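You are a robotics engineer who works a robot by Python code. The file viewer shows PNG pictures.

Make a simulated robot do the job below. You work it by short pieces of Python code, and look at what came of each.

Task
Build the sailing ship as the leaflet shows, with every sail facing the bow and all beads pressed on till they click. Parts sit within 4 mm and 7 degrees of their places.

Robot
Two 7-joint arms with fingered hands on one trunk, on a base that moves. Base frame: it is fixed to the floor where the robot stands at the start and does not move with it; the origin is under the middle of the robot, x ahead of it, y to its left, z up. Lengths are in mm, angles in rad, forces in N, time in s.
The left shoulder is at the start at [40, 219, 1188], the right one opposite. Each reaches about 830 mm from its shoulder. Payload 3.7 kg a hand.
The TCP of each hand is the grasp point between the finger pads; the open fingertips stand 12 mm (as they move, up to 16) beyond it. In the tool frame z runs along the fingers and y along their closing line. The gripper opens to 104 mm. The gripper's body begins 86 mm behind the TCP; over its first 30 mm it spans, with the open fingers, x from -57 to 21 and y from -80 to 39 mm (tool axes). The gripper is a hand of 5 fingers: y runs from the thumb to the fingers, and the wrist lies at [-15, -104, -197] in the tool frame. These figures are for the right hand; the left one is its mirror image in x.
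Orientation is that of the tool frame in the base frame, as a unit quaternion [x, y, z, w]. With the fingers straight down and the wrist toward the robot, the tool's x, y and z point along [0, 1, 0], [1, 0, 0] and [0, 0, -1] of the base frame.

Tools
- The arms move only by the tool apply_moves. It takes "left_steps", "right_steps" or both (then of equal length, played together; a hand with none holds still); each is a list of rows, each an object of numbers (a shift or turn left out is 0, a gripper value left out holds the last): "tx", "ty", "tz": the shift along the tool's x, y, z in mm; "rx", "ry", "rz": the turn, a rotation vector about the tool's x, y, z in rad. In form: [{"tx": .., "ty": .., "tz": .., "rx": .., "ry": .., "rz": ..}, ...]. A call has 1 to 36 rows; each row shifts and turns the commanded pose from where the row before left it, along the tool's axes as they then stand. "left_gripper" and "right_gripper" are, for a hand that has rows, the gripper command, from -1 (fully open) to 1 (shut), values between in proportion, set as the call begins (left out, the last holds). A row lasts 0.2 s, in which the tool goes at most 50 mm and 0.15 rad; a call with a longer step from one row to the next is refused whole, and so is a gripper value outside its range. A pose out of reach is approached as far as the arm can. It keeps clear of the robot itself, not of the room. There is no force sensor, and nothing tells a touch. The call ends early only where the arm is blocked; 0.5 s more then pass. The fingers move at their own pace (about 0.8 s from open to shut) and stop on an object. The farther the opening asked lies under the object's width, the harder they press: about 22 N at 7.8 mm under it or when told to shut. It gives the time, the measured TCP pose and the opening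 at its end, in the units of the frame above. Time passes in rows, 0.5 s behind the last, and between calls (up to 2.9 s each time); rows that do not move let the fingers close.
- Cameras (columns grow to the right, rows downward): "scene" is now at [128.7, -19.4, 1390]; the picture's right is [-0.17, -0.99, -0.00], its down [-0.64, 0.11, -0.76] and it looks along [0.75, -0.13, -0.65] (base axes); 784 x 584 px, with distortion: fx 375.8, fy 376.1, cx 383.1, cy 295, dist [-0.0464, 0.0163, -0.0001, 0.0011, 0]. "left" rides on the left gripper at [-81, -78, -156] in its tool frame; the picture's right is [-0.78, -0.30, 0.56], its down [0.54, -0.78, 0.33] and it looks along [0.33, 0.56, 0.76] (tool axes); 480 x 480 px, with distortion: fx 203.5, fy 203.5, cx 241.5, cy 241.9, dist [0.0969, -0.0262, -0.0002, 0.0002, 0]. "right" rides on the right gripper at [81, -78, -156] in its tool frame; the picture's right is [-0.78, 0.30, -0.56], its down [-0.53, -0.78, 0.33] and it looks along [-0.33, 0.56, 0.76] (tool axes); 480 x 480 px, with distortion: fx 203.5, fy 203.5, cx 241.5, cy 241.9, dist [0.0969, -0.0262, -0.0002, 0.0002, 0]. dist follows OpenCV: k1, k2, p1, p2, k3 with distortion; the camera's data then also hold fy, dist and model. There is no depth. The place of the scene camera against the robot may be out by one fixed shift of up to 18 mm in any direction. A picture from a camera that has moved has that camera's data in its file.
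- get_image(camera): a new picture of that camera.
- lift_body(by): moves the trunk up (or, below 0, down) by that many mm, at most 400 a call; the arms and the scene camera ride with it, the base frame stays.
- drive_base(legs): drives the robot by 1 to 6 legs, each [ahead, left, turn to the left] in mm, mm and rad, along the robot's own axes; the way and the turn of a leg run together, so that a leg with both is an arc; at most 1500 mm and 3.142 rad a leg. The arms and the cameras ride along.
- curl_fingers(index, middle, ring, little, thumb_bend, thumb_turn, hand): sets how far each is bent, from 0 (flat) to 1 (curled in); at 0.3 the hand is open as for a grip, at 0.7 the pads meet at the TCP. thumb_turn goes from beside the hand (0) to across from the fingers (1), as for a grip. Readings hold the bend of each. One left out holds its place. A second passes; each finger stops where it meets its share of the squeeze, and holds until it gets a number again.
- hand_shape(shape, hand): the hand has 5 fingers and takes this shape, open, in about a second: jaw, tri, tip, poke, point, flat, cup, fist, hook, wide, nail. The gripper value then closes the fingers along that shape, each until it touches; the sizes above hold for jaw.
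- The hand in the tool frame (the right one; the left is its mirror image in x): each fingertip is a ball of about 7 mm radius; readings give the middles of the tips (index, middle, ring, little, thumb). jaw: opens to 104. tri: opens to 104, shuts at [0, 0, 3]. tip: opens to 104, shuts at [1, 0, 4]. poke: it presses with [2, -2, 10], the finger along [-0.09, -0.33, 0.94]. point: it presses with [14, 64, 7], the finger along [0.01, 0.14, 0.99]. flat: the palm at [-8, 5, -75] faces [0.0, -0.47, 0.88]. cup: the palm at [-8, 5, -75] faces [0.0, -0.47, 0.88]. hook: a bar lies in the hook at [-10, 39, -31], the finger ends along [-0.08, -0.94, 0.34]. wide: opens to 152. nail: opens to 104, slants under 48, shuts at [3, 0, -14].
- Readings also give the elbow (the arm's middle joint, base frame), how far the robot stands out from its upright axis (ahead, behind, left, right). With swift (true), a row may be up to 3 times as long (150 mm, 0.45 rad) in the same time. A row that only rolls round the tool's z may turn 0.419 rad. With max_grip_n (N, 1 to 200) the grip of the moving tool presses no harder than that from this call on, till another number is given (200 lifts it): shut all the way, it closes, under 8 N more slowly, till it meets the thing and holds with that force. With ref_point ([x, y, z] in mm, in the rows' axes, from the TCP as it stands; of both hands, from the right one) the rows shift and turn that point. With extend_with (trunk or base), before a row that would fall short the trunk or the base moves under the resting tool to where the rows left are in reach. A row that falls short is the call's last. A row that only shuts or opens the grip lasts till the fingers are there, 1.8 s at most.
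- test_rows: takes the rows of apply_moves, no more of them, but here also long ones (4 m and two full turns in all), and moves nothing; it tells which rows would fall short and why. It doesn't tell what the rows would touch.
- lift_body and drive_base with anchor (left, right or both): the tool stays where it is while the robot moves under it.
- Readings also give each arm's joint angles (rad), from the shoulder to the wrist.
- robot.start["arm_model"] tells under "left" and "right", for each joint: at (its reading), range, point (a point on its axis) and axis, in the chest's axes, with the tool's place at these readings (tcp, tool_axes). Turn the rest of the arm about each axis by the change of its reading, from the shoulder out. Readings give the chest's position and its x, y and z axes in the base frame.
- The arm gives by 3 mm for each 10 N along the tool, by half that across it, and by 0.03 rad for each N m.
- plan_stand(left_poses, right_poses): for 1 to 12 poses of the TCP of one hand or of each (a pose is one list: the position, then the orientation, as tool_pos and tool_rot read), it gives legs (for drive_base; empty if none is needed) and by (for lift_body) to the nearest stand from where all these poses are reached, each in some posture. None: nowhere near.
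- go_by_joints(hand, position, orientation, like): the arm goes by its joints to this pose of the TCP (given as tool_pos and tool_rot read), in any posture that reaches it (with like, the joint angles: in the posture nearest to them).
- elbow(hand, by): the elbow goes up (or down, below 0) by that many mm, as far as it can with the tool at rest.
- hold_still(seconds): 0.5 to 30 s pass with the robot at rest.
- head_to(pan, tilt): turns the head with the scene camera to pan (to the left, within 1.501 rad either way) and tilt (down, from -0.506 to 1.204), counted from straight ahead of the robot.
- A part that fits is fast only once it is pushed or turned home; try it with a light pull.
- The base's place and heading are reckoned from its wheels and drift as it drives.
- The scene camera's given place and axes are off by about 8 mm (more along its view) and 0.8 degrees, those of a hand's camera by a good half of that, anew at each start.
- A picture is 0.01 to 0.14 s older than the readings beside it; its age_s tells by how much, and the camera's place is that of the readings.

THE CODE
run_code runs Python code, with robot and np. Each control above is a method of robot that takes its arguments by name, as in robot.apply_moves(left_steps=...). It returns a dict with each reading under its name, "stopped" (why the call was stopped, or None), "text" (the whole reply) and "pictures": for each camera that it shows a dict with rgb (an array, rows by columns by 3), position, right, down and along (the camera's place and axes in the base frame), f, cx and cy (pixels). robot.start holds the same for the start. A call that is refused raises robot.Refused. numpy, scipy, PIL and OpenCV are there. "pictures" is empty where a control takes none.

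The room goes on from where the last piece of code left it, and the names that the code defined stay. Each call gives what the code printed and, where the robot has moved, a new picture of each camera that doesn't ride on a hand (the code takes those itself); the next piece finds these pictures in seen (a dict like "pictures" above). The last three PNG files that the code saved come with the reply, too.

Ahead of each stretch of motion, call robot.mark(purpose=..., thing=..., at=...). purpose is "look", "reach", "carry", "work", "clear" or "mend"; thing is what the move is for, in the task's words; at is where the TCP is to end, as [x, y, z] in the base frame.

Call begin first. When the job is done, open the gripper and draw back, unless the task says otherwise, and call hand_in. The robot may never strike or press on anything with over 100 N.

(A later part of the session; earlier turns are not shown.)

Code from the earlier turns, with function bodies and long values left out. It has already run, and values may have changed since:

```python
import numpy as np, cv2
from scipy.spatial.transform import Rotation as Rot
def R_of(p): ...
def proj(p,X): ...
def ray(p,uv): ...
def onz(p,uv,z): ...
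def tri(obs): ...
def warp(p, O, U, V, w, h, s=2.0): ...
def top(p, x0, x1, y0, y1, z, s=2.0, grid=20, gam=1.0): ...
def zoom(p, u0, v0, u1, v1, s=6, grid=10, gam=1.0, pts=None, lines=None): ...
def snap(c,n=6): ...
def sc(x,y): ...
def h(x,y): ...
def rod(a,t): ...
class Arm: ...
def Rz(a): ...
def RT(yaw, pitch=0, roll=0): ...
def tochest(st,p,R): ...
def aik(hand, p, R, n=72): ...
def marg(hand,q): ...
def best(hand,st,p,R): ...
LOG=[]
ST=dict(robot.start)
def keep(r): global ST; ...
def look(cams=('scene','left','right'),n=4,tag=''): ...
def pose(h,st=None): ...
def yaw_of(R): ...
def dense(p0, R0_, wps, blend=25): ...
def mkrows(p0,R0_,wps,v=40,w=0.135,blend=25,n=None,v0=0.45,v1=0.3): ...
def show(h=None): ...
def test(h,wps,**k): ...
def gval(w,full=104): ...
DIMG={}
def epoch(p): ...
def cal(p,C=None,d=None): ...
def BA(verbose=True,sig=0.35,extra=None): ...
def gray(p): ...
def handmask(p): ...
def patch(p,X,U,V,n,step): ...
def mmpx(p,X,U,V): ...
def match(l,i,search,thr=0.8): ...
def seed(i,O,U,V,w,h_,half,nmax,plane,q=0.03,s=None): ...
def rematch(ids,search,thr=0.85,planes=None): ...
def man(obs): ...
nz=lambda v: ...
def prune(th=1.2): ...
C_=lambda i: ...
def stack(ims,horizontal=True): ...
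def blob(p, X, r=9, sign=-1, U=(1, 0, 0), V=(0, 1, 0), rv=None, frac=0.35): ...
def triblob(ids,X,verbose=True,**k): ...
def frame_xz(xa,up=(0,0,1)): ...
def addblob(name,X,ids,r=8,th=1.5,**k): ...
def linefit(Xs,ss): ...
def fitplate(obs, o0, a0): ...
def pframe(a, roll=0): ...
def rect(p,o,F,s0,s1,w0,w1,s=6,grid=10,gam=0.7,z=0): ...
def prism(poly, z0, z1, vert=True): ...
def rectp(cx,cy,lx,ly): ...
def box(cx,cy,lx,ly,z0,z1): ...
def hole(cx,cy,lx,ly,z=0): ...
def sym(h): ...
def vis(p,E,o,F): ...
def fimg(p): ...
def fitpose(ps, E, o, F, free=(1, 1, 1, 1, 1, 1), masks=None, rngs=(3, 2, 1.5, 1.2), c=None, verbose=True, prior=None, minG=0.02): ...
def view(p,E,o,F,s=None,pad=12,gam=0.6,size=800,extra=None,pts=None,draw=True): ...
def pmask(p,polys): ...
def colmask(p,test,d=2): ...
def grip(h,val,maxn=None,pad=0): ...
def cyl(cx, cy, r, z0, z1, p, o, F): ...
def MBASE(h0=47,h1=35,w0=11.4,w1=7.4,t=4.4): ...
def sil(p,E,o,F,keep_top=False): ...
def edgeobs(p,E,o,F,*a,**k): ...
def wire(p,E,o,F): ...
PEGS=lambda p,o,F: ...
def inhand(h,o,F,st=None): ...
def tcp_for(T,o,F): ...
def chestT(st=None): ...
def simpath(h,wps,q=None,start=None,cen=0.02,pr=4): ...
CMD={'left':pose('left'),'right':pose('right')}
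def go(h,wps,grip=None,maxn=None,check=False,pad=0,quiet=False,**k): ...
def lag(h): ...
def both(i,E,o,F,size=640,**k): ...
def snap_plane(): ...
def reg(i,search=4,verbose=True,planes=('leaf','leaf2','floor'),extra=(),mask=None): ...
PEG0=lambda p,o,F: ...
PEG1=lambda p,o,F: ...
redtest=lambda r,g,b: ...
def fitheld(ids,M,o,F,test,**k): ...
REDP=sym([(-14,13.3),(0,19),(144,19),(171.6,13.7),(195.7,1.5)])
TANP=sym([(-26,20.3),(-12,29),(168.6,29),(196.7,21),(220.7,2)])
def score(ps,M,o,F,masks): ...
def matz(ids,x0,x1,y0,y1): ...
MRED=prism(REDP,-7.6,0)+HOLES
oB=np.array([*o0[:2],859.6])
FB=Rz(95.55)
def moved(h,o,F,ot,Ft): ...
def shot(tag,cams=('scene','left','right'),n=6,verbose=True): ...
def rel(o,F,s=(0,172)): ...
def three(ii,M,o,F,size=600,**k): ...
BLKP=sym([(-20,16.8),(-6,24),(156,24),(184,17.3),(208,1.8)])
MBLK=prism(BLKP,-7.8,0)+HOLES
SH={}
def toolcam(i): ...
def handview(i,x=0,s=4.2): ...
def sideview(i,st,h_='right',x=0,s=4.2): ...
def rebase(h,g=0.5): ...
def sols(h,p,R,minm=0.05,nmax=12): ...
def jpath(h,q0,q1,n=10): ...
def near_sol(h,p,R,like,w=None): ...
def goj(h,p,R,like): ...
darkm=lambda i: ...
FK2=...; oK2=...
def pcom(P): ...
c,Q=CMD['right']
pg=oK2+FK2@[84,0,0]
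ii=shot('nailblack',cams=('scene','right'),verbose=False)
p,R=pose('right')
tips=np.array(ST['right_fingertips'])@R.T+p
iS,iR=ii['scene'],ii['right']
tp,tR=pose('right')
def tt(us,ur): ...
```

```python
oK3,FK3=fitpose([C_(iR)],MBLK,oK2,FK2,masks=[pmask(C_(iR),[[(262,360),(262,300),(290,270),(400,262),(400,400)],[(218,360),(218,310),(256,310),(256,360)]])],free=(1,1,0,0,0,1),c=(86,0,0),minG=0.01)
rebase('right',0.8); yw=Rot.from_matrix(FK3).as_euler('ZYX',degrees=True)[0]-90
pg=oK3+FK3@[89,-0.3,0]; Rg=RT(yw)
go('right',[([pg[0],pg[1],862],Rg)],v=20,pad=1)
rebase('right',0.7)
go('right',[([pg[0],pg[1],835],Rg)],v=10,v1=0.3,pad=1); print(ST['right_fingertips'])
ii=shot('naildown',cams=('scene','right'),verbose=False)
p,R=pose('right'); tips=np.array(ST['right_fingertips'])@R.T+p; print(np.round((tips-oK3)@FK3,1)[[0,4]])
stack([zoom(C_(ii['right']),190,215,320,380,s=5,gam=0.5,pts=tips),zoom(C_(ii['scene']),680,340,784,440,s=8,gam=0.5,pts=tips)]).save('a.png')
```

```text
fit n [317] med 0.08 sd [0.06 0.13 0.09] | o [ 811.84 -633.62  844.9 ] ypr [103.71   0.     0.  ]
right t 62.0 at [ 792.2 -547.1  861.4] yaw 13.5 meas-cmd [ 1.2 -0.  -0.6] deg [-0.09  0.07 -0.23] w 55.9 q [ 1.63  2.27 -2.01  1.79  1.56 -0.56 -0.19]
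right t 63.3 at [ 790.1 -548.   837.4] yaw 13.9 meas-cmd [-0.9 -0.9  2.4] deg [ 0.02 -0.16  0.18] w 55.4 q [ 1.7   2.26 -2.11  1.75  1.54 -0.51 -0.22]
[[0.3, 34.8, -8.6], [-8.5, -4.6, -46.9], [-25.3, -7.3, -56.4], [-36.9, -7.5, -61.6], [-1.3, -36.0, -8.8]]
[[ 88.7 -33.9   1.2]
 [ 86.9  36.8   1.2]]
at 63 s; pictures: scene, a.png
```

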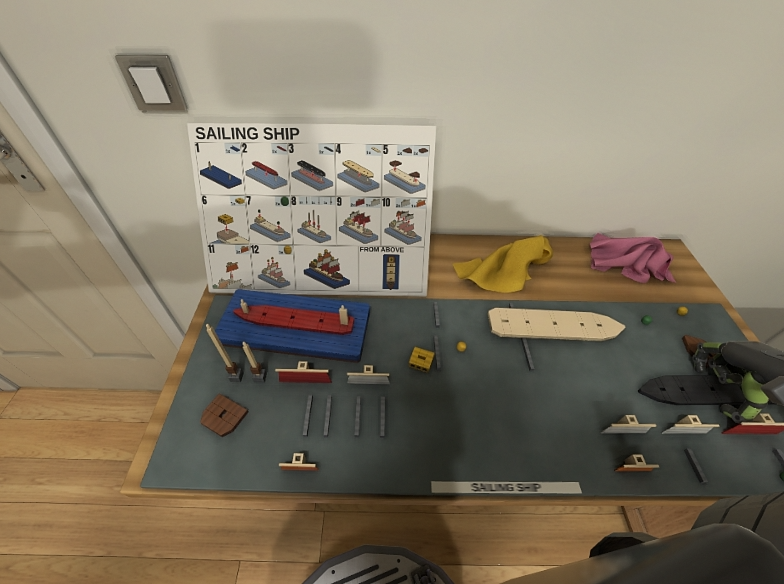

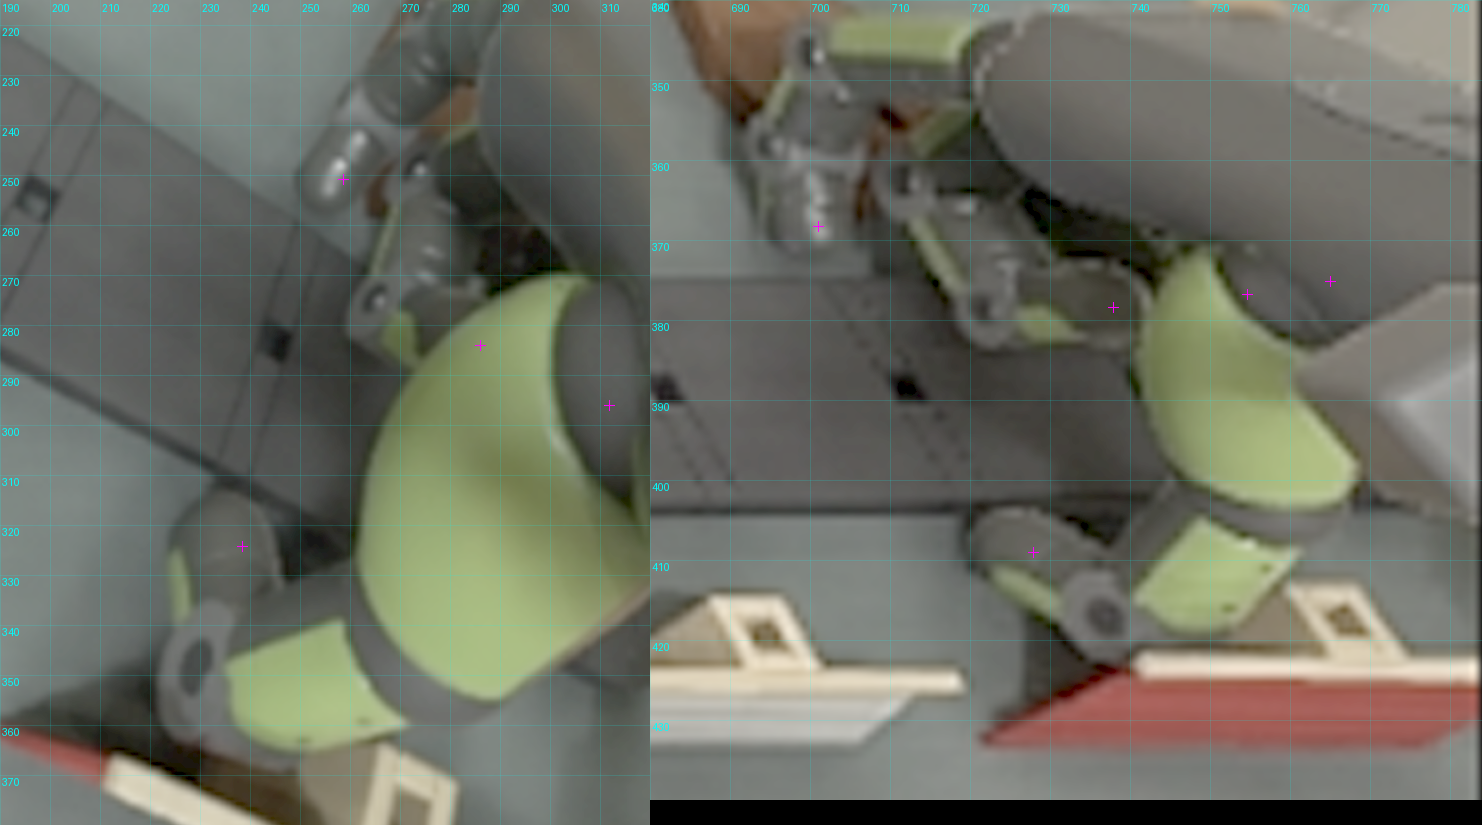

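```python
print(DIMG.get(iR),DIMG.get(ii['right']))
_reg=reg
def reg(i,**k):
    v=k.pop('verbose',True); old=DIMG.get(i)
    import io,contextlib
    f=io.StringIO()
    with contextlib.redirect_stdout(f): _reg(i,verbose=True,**k)
    s=f.getvalue().strip()
    if 'too few' not in s:
        n=int(s.split(' n ')[1].split()[0]); med=float(s.split('med ')[1].split()[0])
        if n<10 or med>0.35: DIMG.pop(i,None); s+=' (dropped)'
    if v: print(s)
c,Q=CMD['right']
go('right',[(c+[0,0,-2],Q)],n=2,grip=1,maxn=8,pad=5); print(ST['right_fingertips'])
c,Q=CMD['right']
robot.mark(purpose='carry',thing='black hull plate',at=(oB+FB@[89,0,20]).tolist())
go('right',[(c+[0,0,18],Q)],v=7,pad=1); print(ST['right_fingertips'])
ii=shot('naillift',cams=('scene','right'),verbose=False)
stack([zoom(C_(ii['right']),110,190,330,380,s=4.5,gam=0.5),zoom(C_(ii['scene']),630,330,784,440,s=6,gam=0.5)]).save('a.png')
```

```text
None None
right t 65.1 at [ 791.5 -547.   832.6] yaw 14.0 meas-cmd [ 0.5  0.1 -0.4] deg [0.   0.   0.25] w 43.0 q [ 1.7   2.26 -2.13  1.74  1.55 -0.51 -0.23]
[[0.3, 29.5, -14.1], [-7.3, -2.7, -57.2], [-25.0, -5.4, -64.2], [-35.6, -6.8, -68.5], [0.4, -28.4, -14.8]]
right t 66.5 at [ 790.9 -548.2  852. ] yaw 14.0 meas-cmd [-0.1 -1.1  1. ] deg [0.   0.   0.25] w 42.6 q [ 1.67  2.28 -2.06  1.78  1.56 -0.55 -0.22]
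[[0.3, 29.5, -14.1], [-8.4, -2.5, -58.7], [-25.0, -5.5, -65.3], [-36.9, -5.2, -71.1], [0.8, -28.8, -14.4]]
at 67 s; pictures: scene, a.png
```

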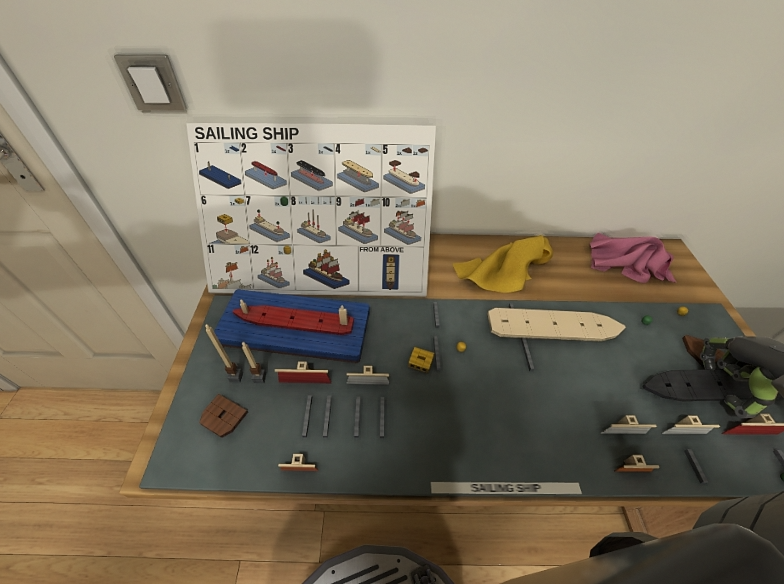

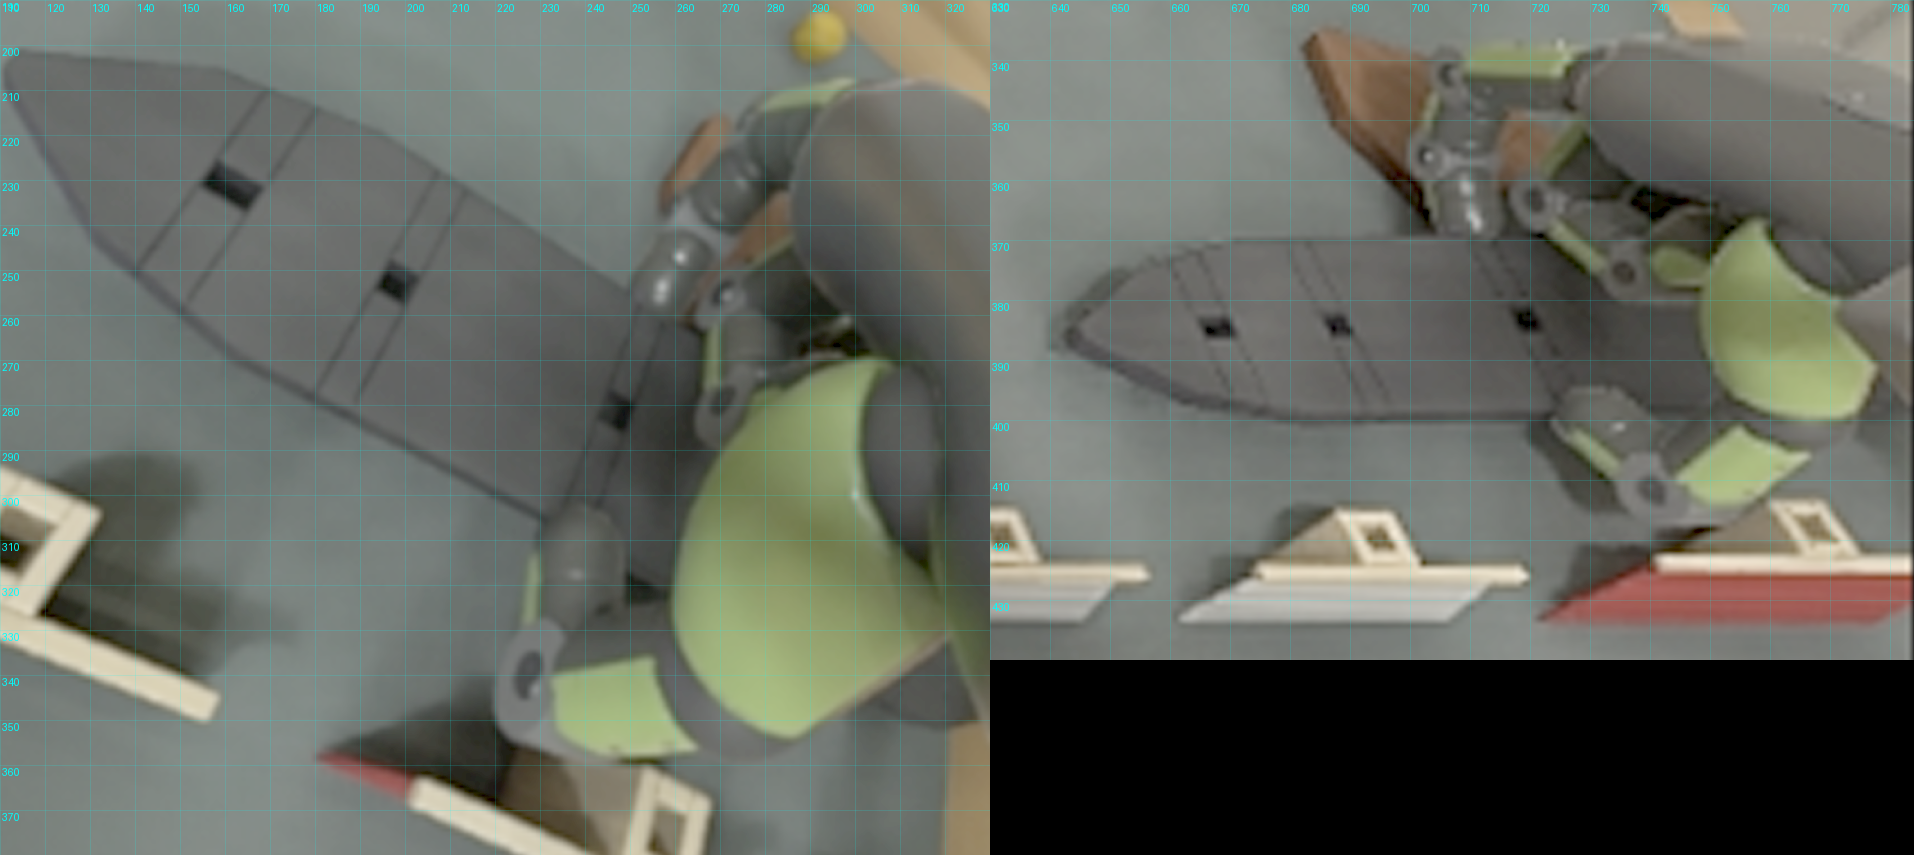

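```python
iS,iR=ii['scene'],ii['right']
o,a=fitplate([(iS,4,(668,384.5)),(iS,3,(688,384)),(iS,2,(719.3,383.2)),(iR,4,(161.5,231)),(iR,3,(198,252.7)),(iR,2,(247.3,281.5))],oK3+[0,0,18],FK3[:,0])
mNail=lambda i: pmask(C_(i),[[(256,370),(256,310),(263,285),(263,255),(300,240),(400,262),(400,400)],[(218,370),(222,300),(254,298),(254,370)]])
o,F=fitpose([C_(iR),C_(iS)],MBLK,o,pframe(a),masks=[mNail(iR),pmask(C_(iS),[[(720,392),(745,390),(715,372),(715,340),(784,340),(784,420),(720,420)]])],c=(86,0,0),minG=0.01,rngs=(3,2,1.5,1.2))
p,R=pose('right'); tips=np.array(ST['right_fingertips'])@R.T+p; print(np.round((tips-o)@F,1)[[0,4]]); print('bottom corners',np.round([(o+F@[s,w,-8])[2] for s,w in BLKP],1))
stack([view(C_(iR),MBLK,o,F,size=900,gam=0.5),view(C_(iS),MBLK,o,F,size=800,gam=0.5)]).save('a.png')
```

```text
o [ 809.2 -633.1  862.7] dir 103.81 tilt -0.93 res [-0.   0.8  0.   0.8 -0.   1.  -0.1 -0.1  0.6 -0.2  0.1 -0.1]
fit n [318, 158] med 0.18 sd [0.27 0.1  0.59 0.74 0.59 0.34] | o [ 810.03 -633.35  861.65] ypr [104.08   0.56  -4.45]
[[ 87.4 -32.    2.8]
 [ 88.   26.1   7.7]]
bottom corners [855.2 855.6 854.  853.2 851.8 851.5 850.5 850.3 851.9 852.6]
at 67 s; pictures: a.png
```

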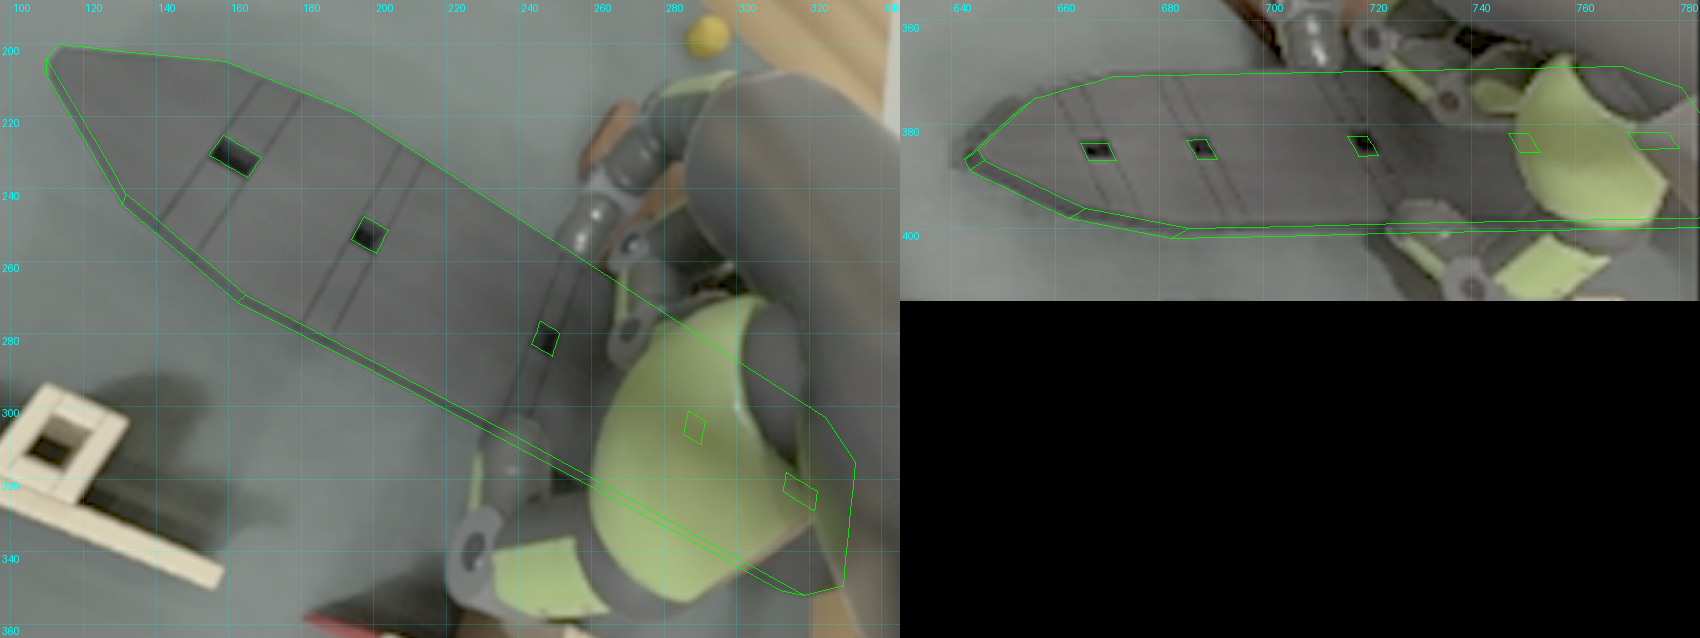

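```python
keep(robot.hold_still(seconds=2.0)); print(ST['right_width'],ST['right_fingertips'])
i2=shot('nailhold',cams=('scene','right'),verbose=False)
T1=inhand('right',*fitpose([C_(iR)],MBLK,o,F,masks=[mNail(iR)],c=(86,0,0),minG=0.01,rngs=(2,1.5,1.2)),st=LOG[iR]['st'])
o2,F2=fitpose([C_(i2['right'])],MBLK,o,F,masks=[mNail(iR)],c=(86,0,0),minG=0.01,rngs=(3,2,1.5,1.2)); T2=inhand('right',o2,F2)
for T in (T1,T2): print(np.round(T[0]+T[1]@[89,0,0],2),np.round(Rot.from_matrix(T[1]@np.diag([1,-1,-1])).as_rotvec(degrees=True),2))
a=zoom(C_(iR),190,220,280,340,s=7,gam=0.45); b=zoom(C_(i2['right']),190,220,280,340,s=7,gam=0.45); stack([a,b]).save('a.png')
```

```text
42.6 [[0.3, 29.5, -14.1], [-8.4, -2.5, -58.7], [-25.0, -5.5, -65.3], [-36.9, -5.2, -71.1], [0.8, -28.8, -14.4]]
fit n [320] med 0.08 sd [0.25 0.12 0.51 0.77 0.6  0.37] | o [ 809.71 -633.25  861.98] ypr [103.88   0.92  -4.93]
fit n [321] med 0.09 sd [0.28 0.11 0.62 0.82 0.63 0.37] | o [ 809.7  -633.35  861.87] ypr [103.88   0.93  -4.87]
[ 1.92 -2.14 -8.56] [-4.93 -0.92  0.05]
[ 1.89 -2.04 -8.52] [-4.87 -0.93  0.05]
at 69 s; pictures: scene, a.png
```

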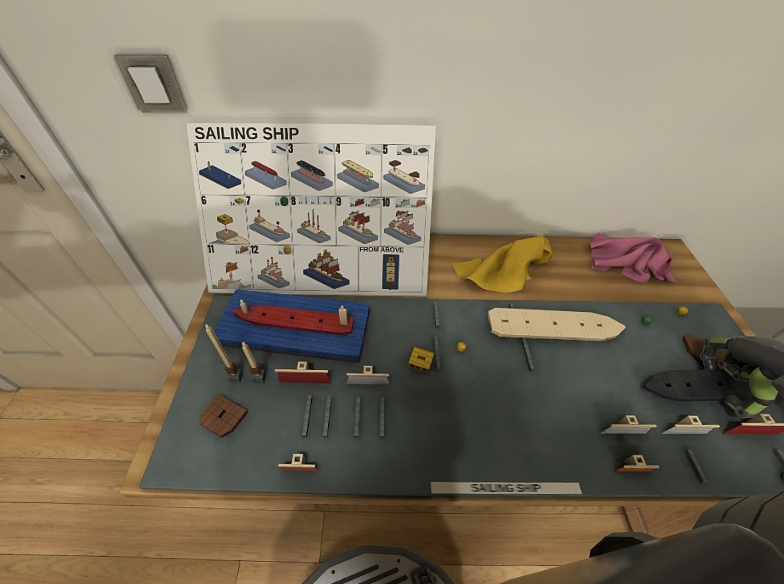

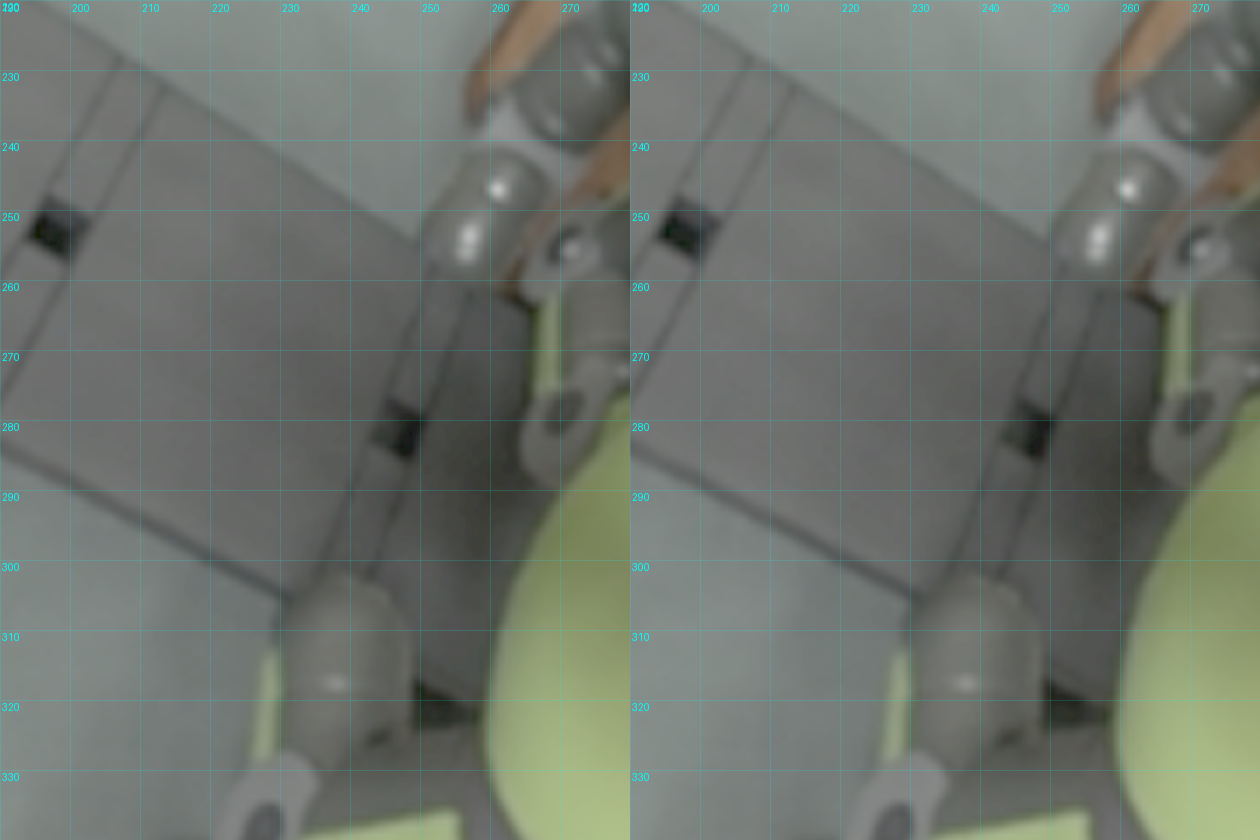

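```python
Tk=T2
pT,RT_=tcp_for(Tk,oB+[0,0,80],FB); print(pT,yaw_of(RT_),RT_[:,2])
c,Q=CMD['right']; Rm=Rz(2)@RT_
go('right',[(c+[4,0,50],Q),([850,-400,905],Rm),([865,-270,915],Rm),([810,-80,940],RT_),(pT+[5,-40,8],RT_),(pT,RT_)],v=32,w=0.08,blend=45,check=True,pad=1,v0=0.25,v1=0.2)
ii=shot('blackover'); print(ST['right_fingertips'])
p2,R2=pose('right'); o,F=p2+R2@Tk[0],R2@Tk[1]
three(ii,MBLK,o,F,640,pad=20,gam=0.5)
```

```text
[752.67035448 138.58411587 930.90355645] 5.642498776016065 [-0.08611385  0.00791786 -0.99625384]
right t 74.9 at [750.6 138.3 932. ] yaw 5.6 meas-cmd [-2.1 -0.3  1.1] deg [-0.04 -0.05 -0.  ] w 42.6 q [ 1.57  0.28 -1.73  1.61  1.01 -1.55  1.87]
reg 58 scene n 72 med 0.10 [ 0.1 -0.2 -0.4  1.1 -0.1  1.3]
reg 59 left n 53 med 0.09 [ 0.1 -0.2  0.6 -0.7 -1.1 -0.4]
reg 60 right n 86 med 0.13 [ 0.9 -0.4 -0.5 -0.1  2.1 -0.2]
[[0.3, 29.5, -14.1], [-7.9, -2.7, -58.8], [-24.2, -3.6, -64.7], [-36.9, -5.2, -71.1], [0.8, -28.8, -14.4]]
at 75 s; pictures: scene, a.png
```

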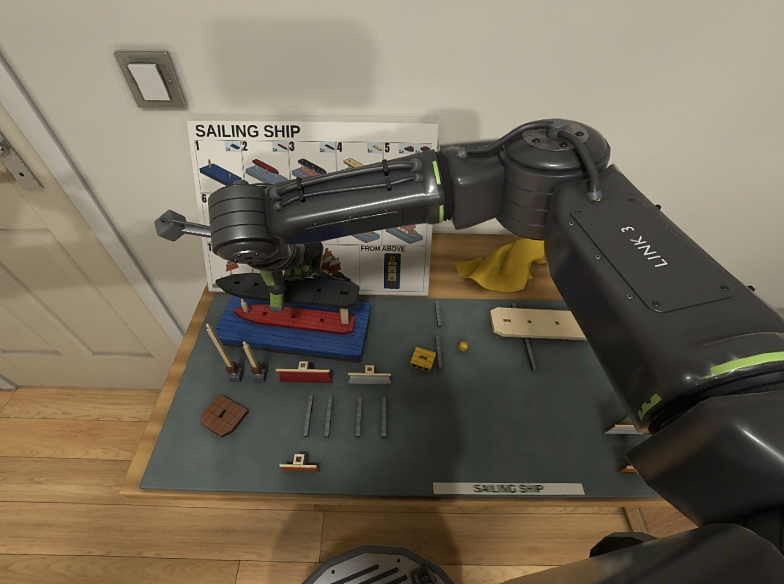

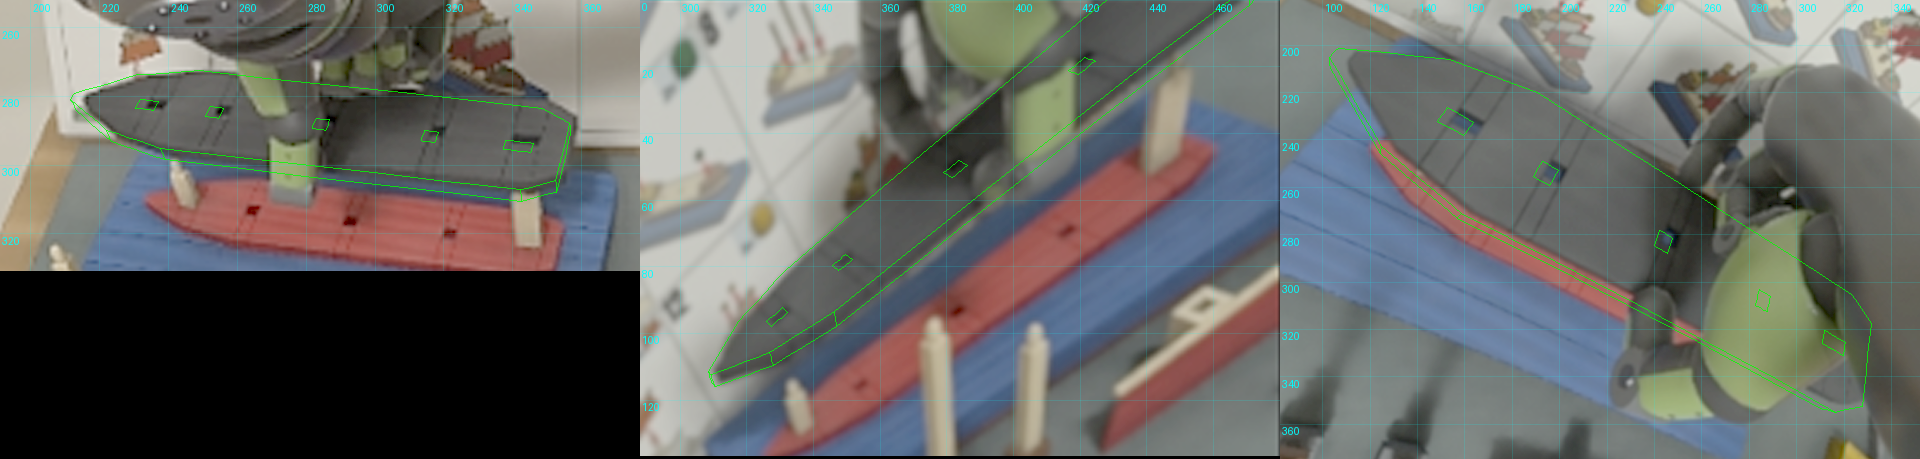

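```python
blktest=lambda r,g,b:(np.maximum(np.maximum(r,g),b)<85)&(abs(r-g)<10)&(abs(b-g)<10)
def fitbest(ids,M,o,F,test,c=(86,0,0),n=10,sp=(2,2,2),sr=(3,1.5,1.5),minG=0.012,free=(1,1,1,1,1,1),masks=None,seed_=0,rngs=(3.5,2.5,1.5,1.2),prior=None):
    ps=[C_(i) for i in ids]; ms=masks or [colmask(p,test,2) if test else None for p in ps]; rg=np.random.default_rng(seed_); rs=[]; c=np.array(c,float); fr=np.array(free,float)
    for k in range(n):
        dF=Rot.from_rotvec(F@(rg.normal(size=3)*sr*(k>0))*fr[3:],degrees=True).as_matrix(); F1=dF@F; o1=o+F@c+rg.normal(size=3)*sp*(k>0)*fr[:3]-F1@c
        try: oo,FF=fitpose(ps,M,o1,F1,masks=ms,c=c,rngs=rngs,verbose=False,minG=minG,free=free,prior=prior)
        except Exception as e: continue
        t=0
        for p,m in zip(ps,ms):
            ob=edgeobs(p,M,oo,FF,1.5,minG,mask=m)
            if ob is not None and len(ob[0]): r=((proj(p,oo+ob[0]@FF.T)-ob[2])*ob[1]).sum(1); t+=np.exp(-(r/0.45)**2).sum()
        rs.append((t,oo,FF))
    rs.sort(key=lambda r:-r[0]); print('scores',[round(r[0]) for r in rs])
    return fitpose(ps,M,rs[0][1],rs[0][2],masks=ms,c=c,rngs=(1.5,1.2),minG=minG,free=free,prior=prior)
o,F=fitbest(list(ii.values()),MBLK,o,F,blktest); rel(o,F)
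three(ii,MBLK,o,F,640,pad=20,gam=0.5)
```

```text
scores [520, 516, 512, 494, 474, 432, 357, 334, 299, 271]
fit n [288, 323, 260] med 0.28 sd [0.08 0.12 0.11 0.15 0.38 0.11] | o [761.69  49.07 942.01] ypr [96.4   0.78 -0.97]
in ship frame:  [array([-2.72, -1.63, 82.41]), array([169.25,   0.94,  80.05])] ypr [ 0.85  0.78 -0.97]
at 75 s; pictures: a.png
```

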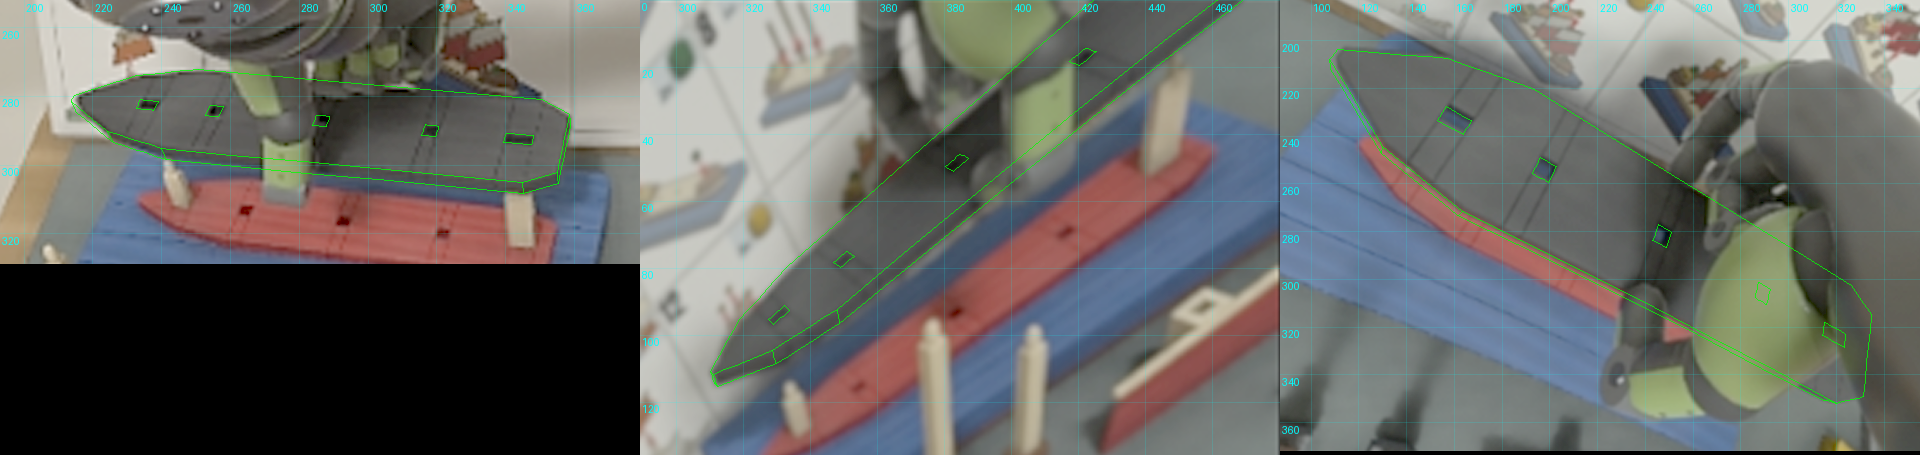

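```python
for ids in ([58,59],[60],[58,60]):
    oo,FF=fitbest(ids,MBLK,o,F,blktest,n=6,sp=(1,1,1),sr=(1,.7,.7)); rel(oo,FF)
for i in (58,59,60):
    ps=[C_(i)]; oo,FF=fitpose(ps,MRED,oB+[0,0,8],FB,masks=[colmask(ps[0],redtest,2)],free=(1,1,0,0,0,0),c=(86,0,0),rngs=(2,1.5)); rel(oo,FF)
oo,FF=fitbest([60],MBLK,o,F,blktest,n=6,sp=(1,1,1),sr=(1,.7,.7))
view(C_(60),MBLK,oo,FF,size=1200,gam=0.45).save('a.png')
```

```text
scores [442, 442, 441, 440, 439, 435]
fit n [287, 324] med 0.18 sd [0.26 0.17 0.26 0.35 0.42 0.36] | o [762.18  49.22 941.31] ypr [95.76  1.26 -0.56]
in ship frame:  [array([-2.61, -2.13, 81.71]), array([169.34,  -1.51,  77.93])] ypr [ 0.21  1.26 -0.56]
scores [187, 187, 185, 182, 180, 177]
fit n [272] med 0.17 sd [0.09 0.13 0.29 0.37 1.07 0.15] | o [760.68  49.23 940.76] ypr [96.13 -0.33 -4.38]
in ship frame:  [array([-2.46, -0.64, 81.16]), array([169.53,   1.11,  82.15])] ypr [ 0.58 -0.33 -4.38]
scores [344, 342, 340, 340, 339, 336]
fit n [282, 259] med 0.21 sd [0.09 0.14 0.18 0.27 0.55 0.14] | o [759.74  49.11 944.29] ypr [95.93  0.47 -2.36]
in ship frame:  [array([-2.48,  0.3 , 84.69]), array([169.51,   1.46,  83.26])] ypr [ 0.38  0.47 -2.36]
fit n [248] med 0.13 sd [0.09 0.27] | o [759.76  51.88 867.6 ] ypr [95.55  0.    0.  ]
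in ship frame:  [array([0.27, 0.02, 8.  ]), array([1.7227e+02, 2.0000e-02, 8.0000e+00])] ypr [0. 0. 0.]
fit n [323] med 0.23 sd [0.12 0.21] | o [759.71  51.67 867.6 ] ypr [95.55  0.    0.  ]
in ship frame:  [array([0.06, 0.09, 8.  ]), array([1.7206e+02, 9.0000e-02, 8.0000e+00])] ypr [0. 0. 0.]
fit n [176] med 0.08 sd [0.05 0.2 ] | o [759.75  52.89 867.6 ] ypr [95.55  0.    0.  ]
in ship frame:  [array([ 1.27, -0.07,  8.  ]), array([ 1.7327e+02, -7.0000e-02,  8.0000e+00])] ypr [0. 0. 0.]
scores [187, 187, 185, 182, 180, 177]
fit n [272] med 0.17 sd [0.09 0.13 0.29 0.37 1.07 0.15] | o [760.68  49.23 940.76] ypr [96.13 -0.33 -4.38]
at 75 s; pictures: a.png
```

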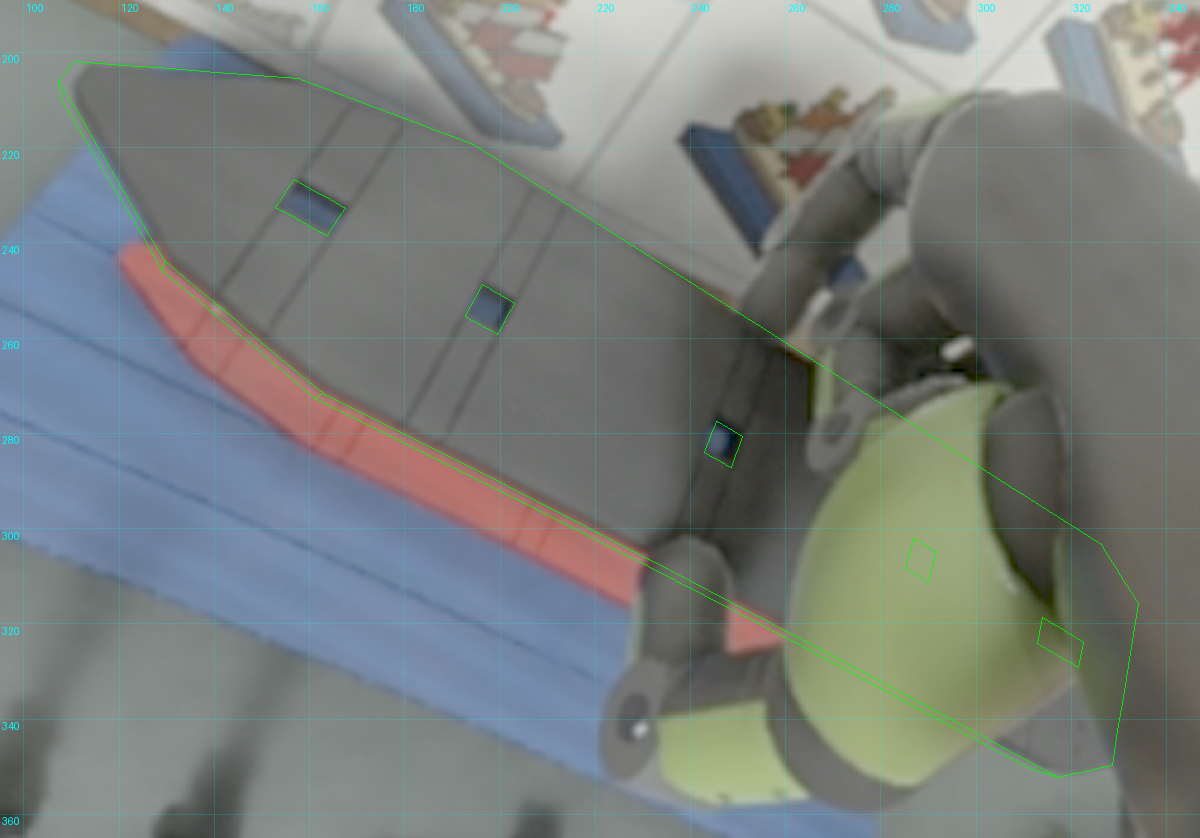

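```python
blktest=lambda r,g,b:(np.maximum(np.maximum(r,g),b)<105)&(abs(r-g)<10)&(abs(b-g)<10)
HANDN=[[(256,370),(256,310),(263,285),(263,262),(246,256),(250,235),(300,200),(400,262),(400,400),(322,400),(322,330),(290,358)],[(218,370),(224,298),(252,298),(252,370)]]
def mk(ids,test,polys): return [colmask(C_(i),test,2)*(pmask(C_(i),polys) if LOG[i]['cam']=='right' else 1) for i in ids]
ids=[58,59,60]
o,F=fitbest([58,59],MBLK,o,F,blktest,n=3,sp=(1,1,1),sr=(1,.7,.7))
o,F=fitbest(ids,MBLK,o,F,None,masks=mk(ids,blktest,HANDN),n=6,sp=(1,1,1),sr=(1,.7,.7)); rel(o,F)
view(C_(60),MBLK,o,F,size=900,gam=0.45).save('a.png')
```

```text
scores [442, 441, 435]
fit n [288, 322] med 0.19 sd [0.29 0.19 0.3  0.39 0.43 0.38] | o [762.14  49.22 941.34] ypr [95.74  1.27 -0.49]
scores [651, 651, 650, 647, 647, 487]
fit n [287, 322, 319] med 0.18 sd [0.07 0.1  0.12 0.16 0.39 0.11] | o [761.82  49.25 941.77] ypr [95.75  1.25 -0.94]
in ship frame:  [array([-2.55, -1.78, 82.17]), array([169.4 ,  -1.18,  78.42])] ypr [ 0.2   1.25 -0.94]
at 75 s; pictures: a.png
```

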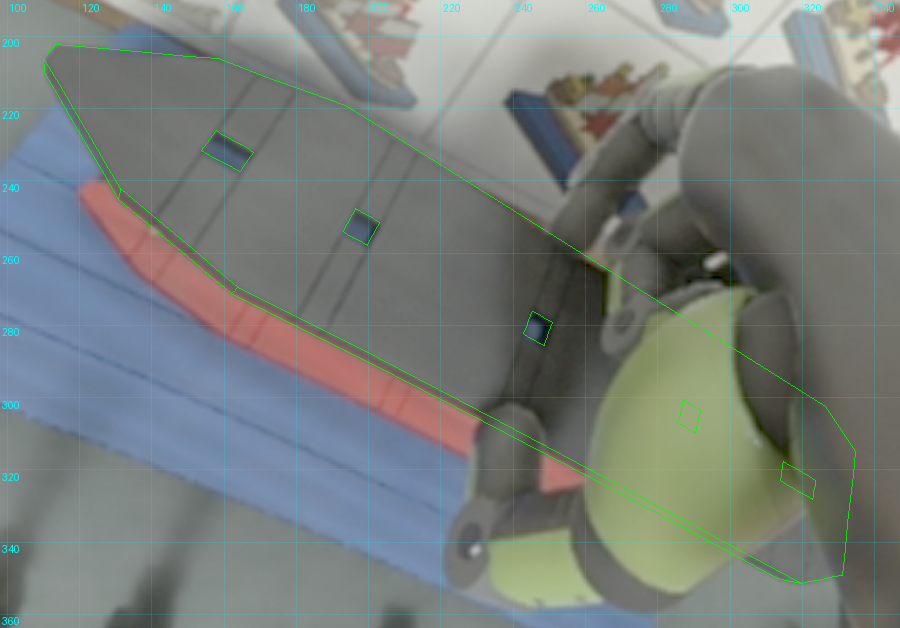

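```python
oS=oB+FB@[0.2,-0.15,0]
def step(h,o,F,ots,Ft,M,test,polys,tag,v=15,c=(86,0,0),n=4,cams=('scene','left','right'),pic=True,**k):
    go(h,[moved(h,o,F,ot,Ft) for ot in ots],v=v,blend=1,pad=1,**k)
    ii=shot(tag,cams=cams,verbose=False); ids=list(ii.values())
    o,F=fitbest(ids,M,np.array(ots[-1]),Ft,None,masks=mk(ids,test,polys),n=n,sp=(1,1,1.5),sr=(1,.7,.7),c=c); rel(o,F)
    if pic: three(ii,M,o,F,640,pad=20,gam=0.5)
    return o,F,ii
o,F,ii=step('right',o,F,[oS+[0,0,65]],FB,MBLK,blktest,HANDN,'blkpre',v=10)
```

```text
right t 76.3 at [748.1 140.4 916.2] yaw 5.7 meas-cmd [-2.8 -1.   0.5] deg [-0.02 -0.33  0.16] w 43.8 q [ 1.54  0.28 -1.74  1.6   0.99 -1.51  1.88]
scores [513, 510, 506, 408]
fit n [284, 356, 212] med 0.29 sd [0.12 0.11 0.16 0.18 0.39 0.14] | o [762.69  52.44 924.26] ypr [96.51 -0.81  0.65]
in ship frame:  [array([ 0.54, -2.95, 64.66]), array([ 1.725e+02, -8.000e-02,  6.709e+01])] ypr [ 0.96 -0.81  0.65]
at 76 s; pictures: scene, a.png
```

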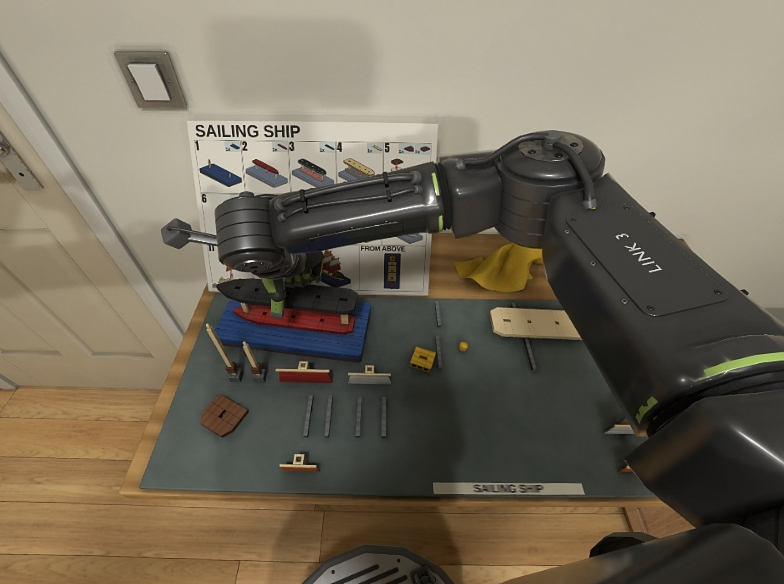

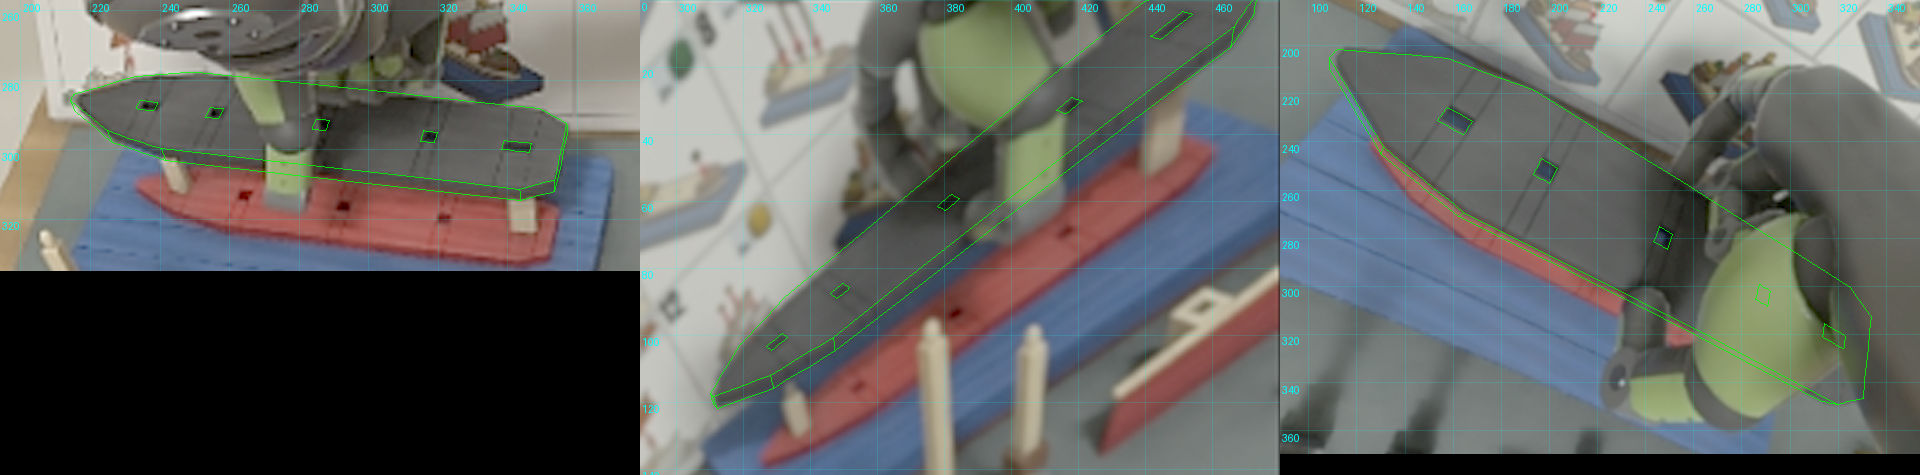

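```python
def carry(o,F,i0,i1):
    a,b=C_(i0),C_(i1); D=R_of(b).T@R_of(a); return b['position']+D@(o-a['position']),D@F
ob,Fb=np.array([761.82,49.25,941.77]),Rot.from_euler('ZYX',[95.75,1.25,-0.94],degrees=True).as_matrix()
oc,Fc=carry(ob,Fb,60,ii['right']); rel(oc,Fc); ids=list(ii.values())
o,F=fitbest(ids,MBLK,oc,Fc,None,masks=mk(ids,blktest,HANDN),n=5,sp=(.5,.5,.5),sr=(.5,.3,.3),rngs=(2,1.5,1.2)); rel(o,F)
oo,FF=fitbest(ids[:2],MBLK,oc,Fc,blktest,n=3,sp=(1,1,1),sr=(1,.7,.7)); rel(oo,FF)
print({i:np.round(DIMG[i],1) for i in ids})
view(C_(ii['right']),MBLK,o,F,size=800,gam=0.45).save('a.png')
```

```text
in ship frame:  [array([ 0.23, -1.01, 65.36]), array([172.22,  -0.62,  64.77])] ypr [ 0.13  0.2  -0.03]
scores [516, 513, 513, 509, 498]
fit n [283, 357, 212] med 0.29 sd [0.11 0.11 0.15 0.18 0.39 0.13] | o [762.75  52.46 924.18] ypr [96.53 -0.84  0.63]
in ship frame:  [array([ 0.55, -3.01, 64.58]), array([ 1.7251e+02, -6.0000e-02,  6.7110e+01])] ypr [ 0.98 -0.84  0.63]
scores [480, 479, 479]
fit n [285, 358] med 0.19 sd [0.24 0.19 0.24 0.33 0.38 0.32] | o [763.54  52.13 923.29] ypr [96.01 -0.36  1.33]
in ship frame:  [array([ 0.15, -3.76, 63.69]), array([172.14,  -2.38,  64.75])] ypr [ 0.46 -0.36  1.33]
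{61: array([ 0.1, -0.2, -0.2,  0.8, -0.1,  1.2]), 62: array([ 0.1, -0.3,  0.6, -0.6, -1.1, -0.4]), 63: array([ 1.4, -1.4,  0.2, -1.1,  0.1, -0. ])}
at 76 s; pictures: a.png
```

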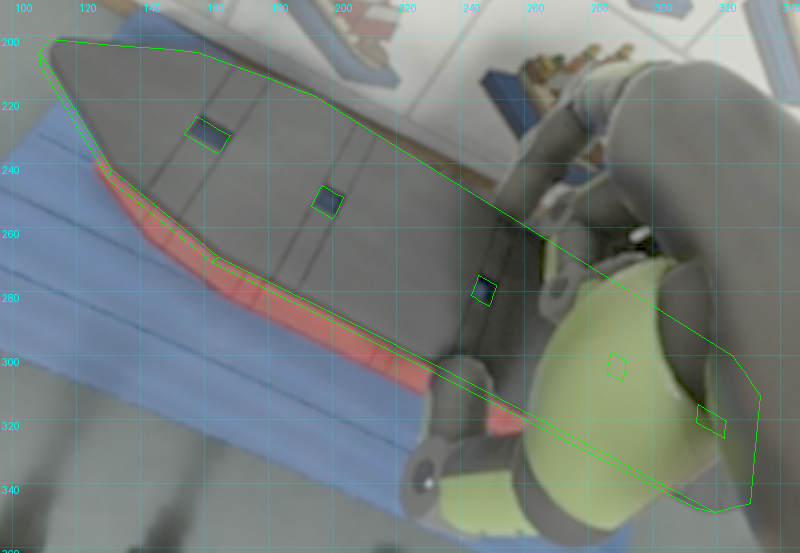

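```python
def fitall(ii,M,o,F,test,polys,c=(86,0,0),n=5):
    ids=list(ii.values())
    o1,F1=fitbest(ids[:2],M,o,F,test,n=3,sp=(1,1,1),sr=(1,.7,.7),c=c)
    o,F=fitbest(ids,M,o1,F1,None,masks=mk(ids,test,polys),n=n,sp=(.6,.6,.6),sr=(.7,.4,.4),rngs=(2.5,1.5,1.2),c=c); rel(o,F); return o,F
o,F=fitall(ii,MBLK,oo,FF,blktest,HANDN); print(ST['right_fingertips'])
p,R=pose('right'); tips=np.array(ST['right_fingertips'])@R.T+p; print(np.round((tips-o)@F,1)[[0,4]])
view(C_(ii['right']),MBLK,o,F,size=800,gam=0.45).save('a.png')
```

```text
scores [480, 479, 479]
fit n [286, 358] med 0.19 sd [0.24 0.19 0.24 0.33 0.39 0.34] | o [763.53  52.1  923.29] ypr [96.03 -0.38  1.32]
scores [697, 696, 694, 693, 692]
fit n [285, 353, 302] med 0.19 sd [0.07 0.11 0.11 0.16 0.32 0.11] | o [762.76  52.18 923.92] ypr [95.86 -0.24  1.73]
in ship frame:  [array([ 0.27, -3.  , 64.32]), array([172.27,  -2.06,  65.04])] ypr [ 0.31 -0.24  1.73]
[[0.6, 29.1, -13.9], [-7.9, -2.7, -58.8], [-24.2, -3.6, -64.7], [-36.9, -5.2, -71.1], [1.0, -26.9, -14.9]]
[[ 89.3 -24.6   3.7]
 [ 89.8  31.2   8.4]]
at 76 s; pictures: a.png
```

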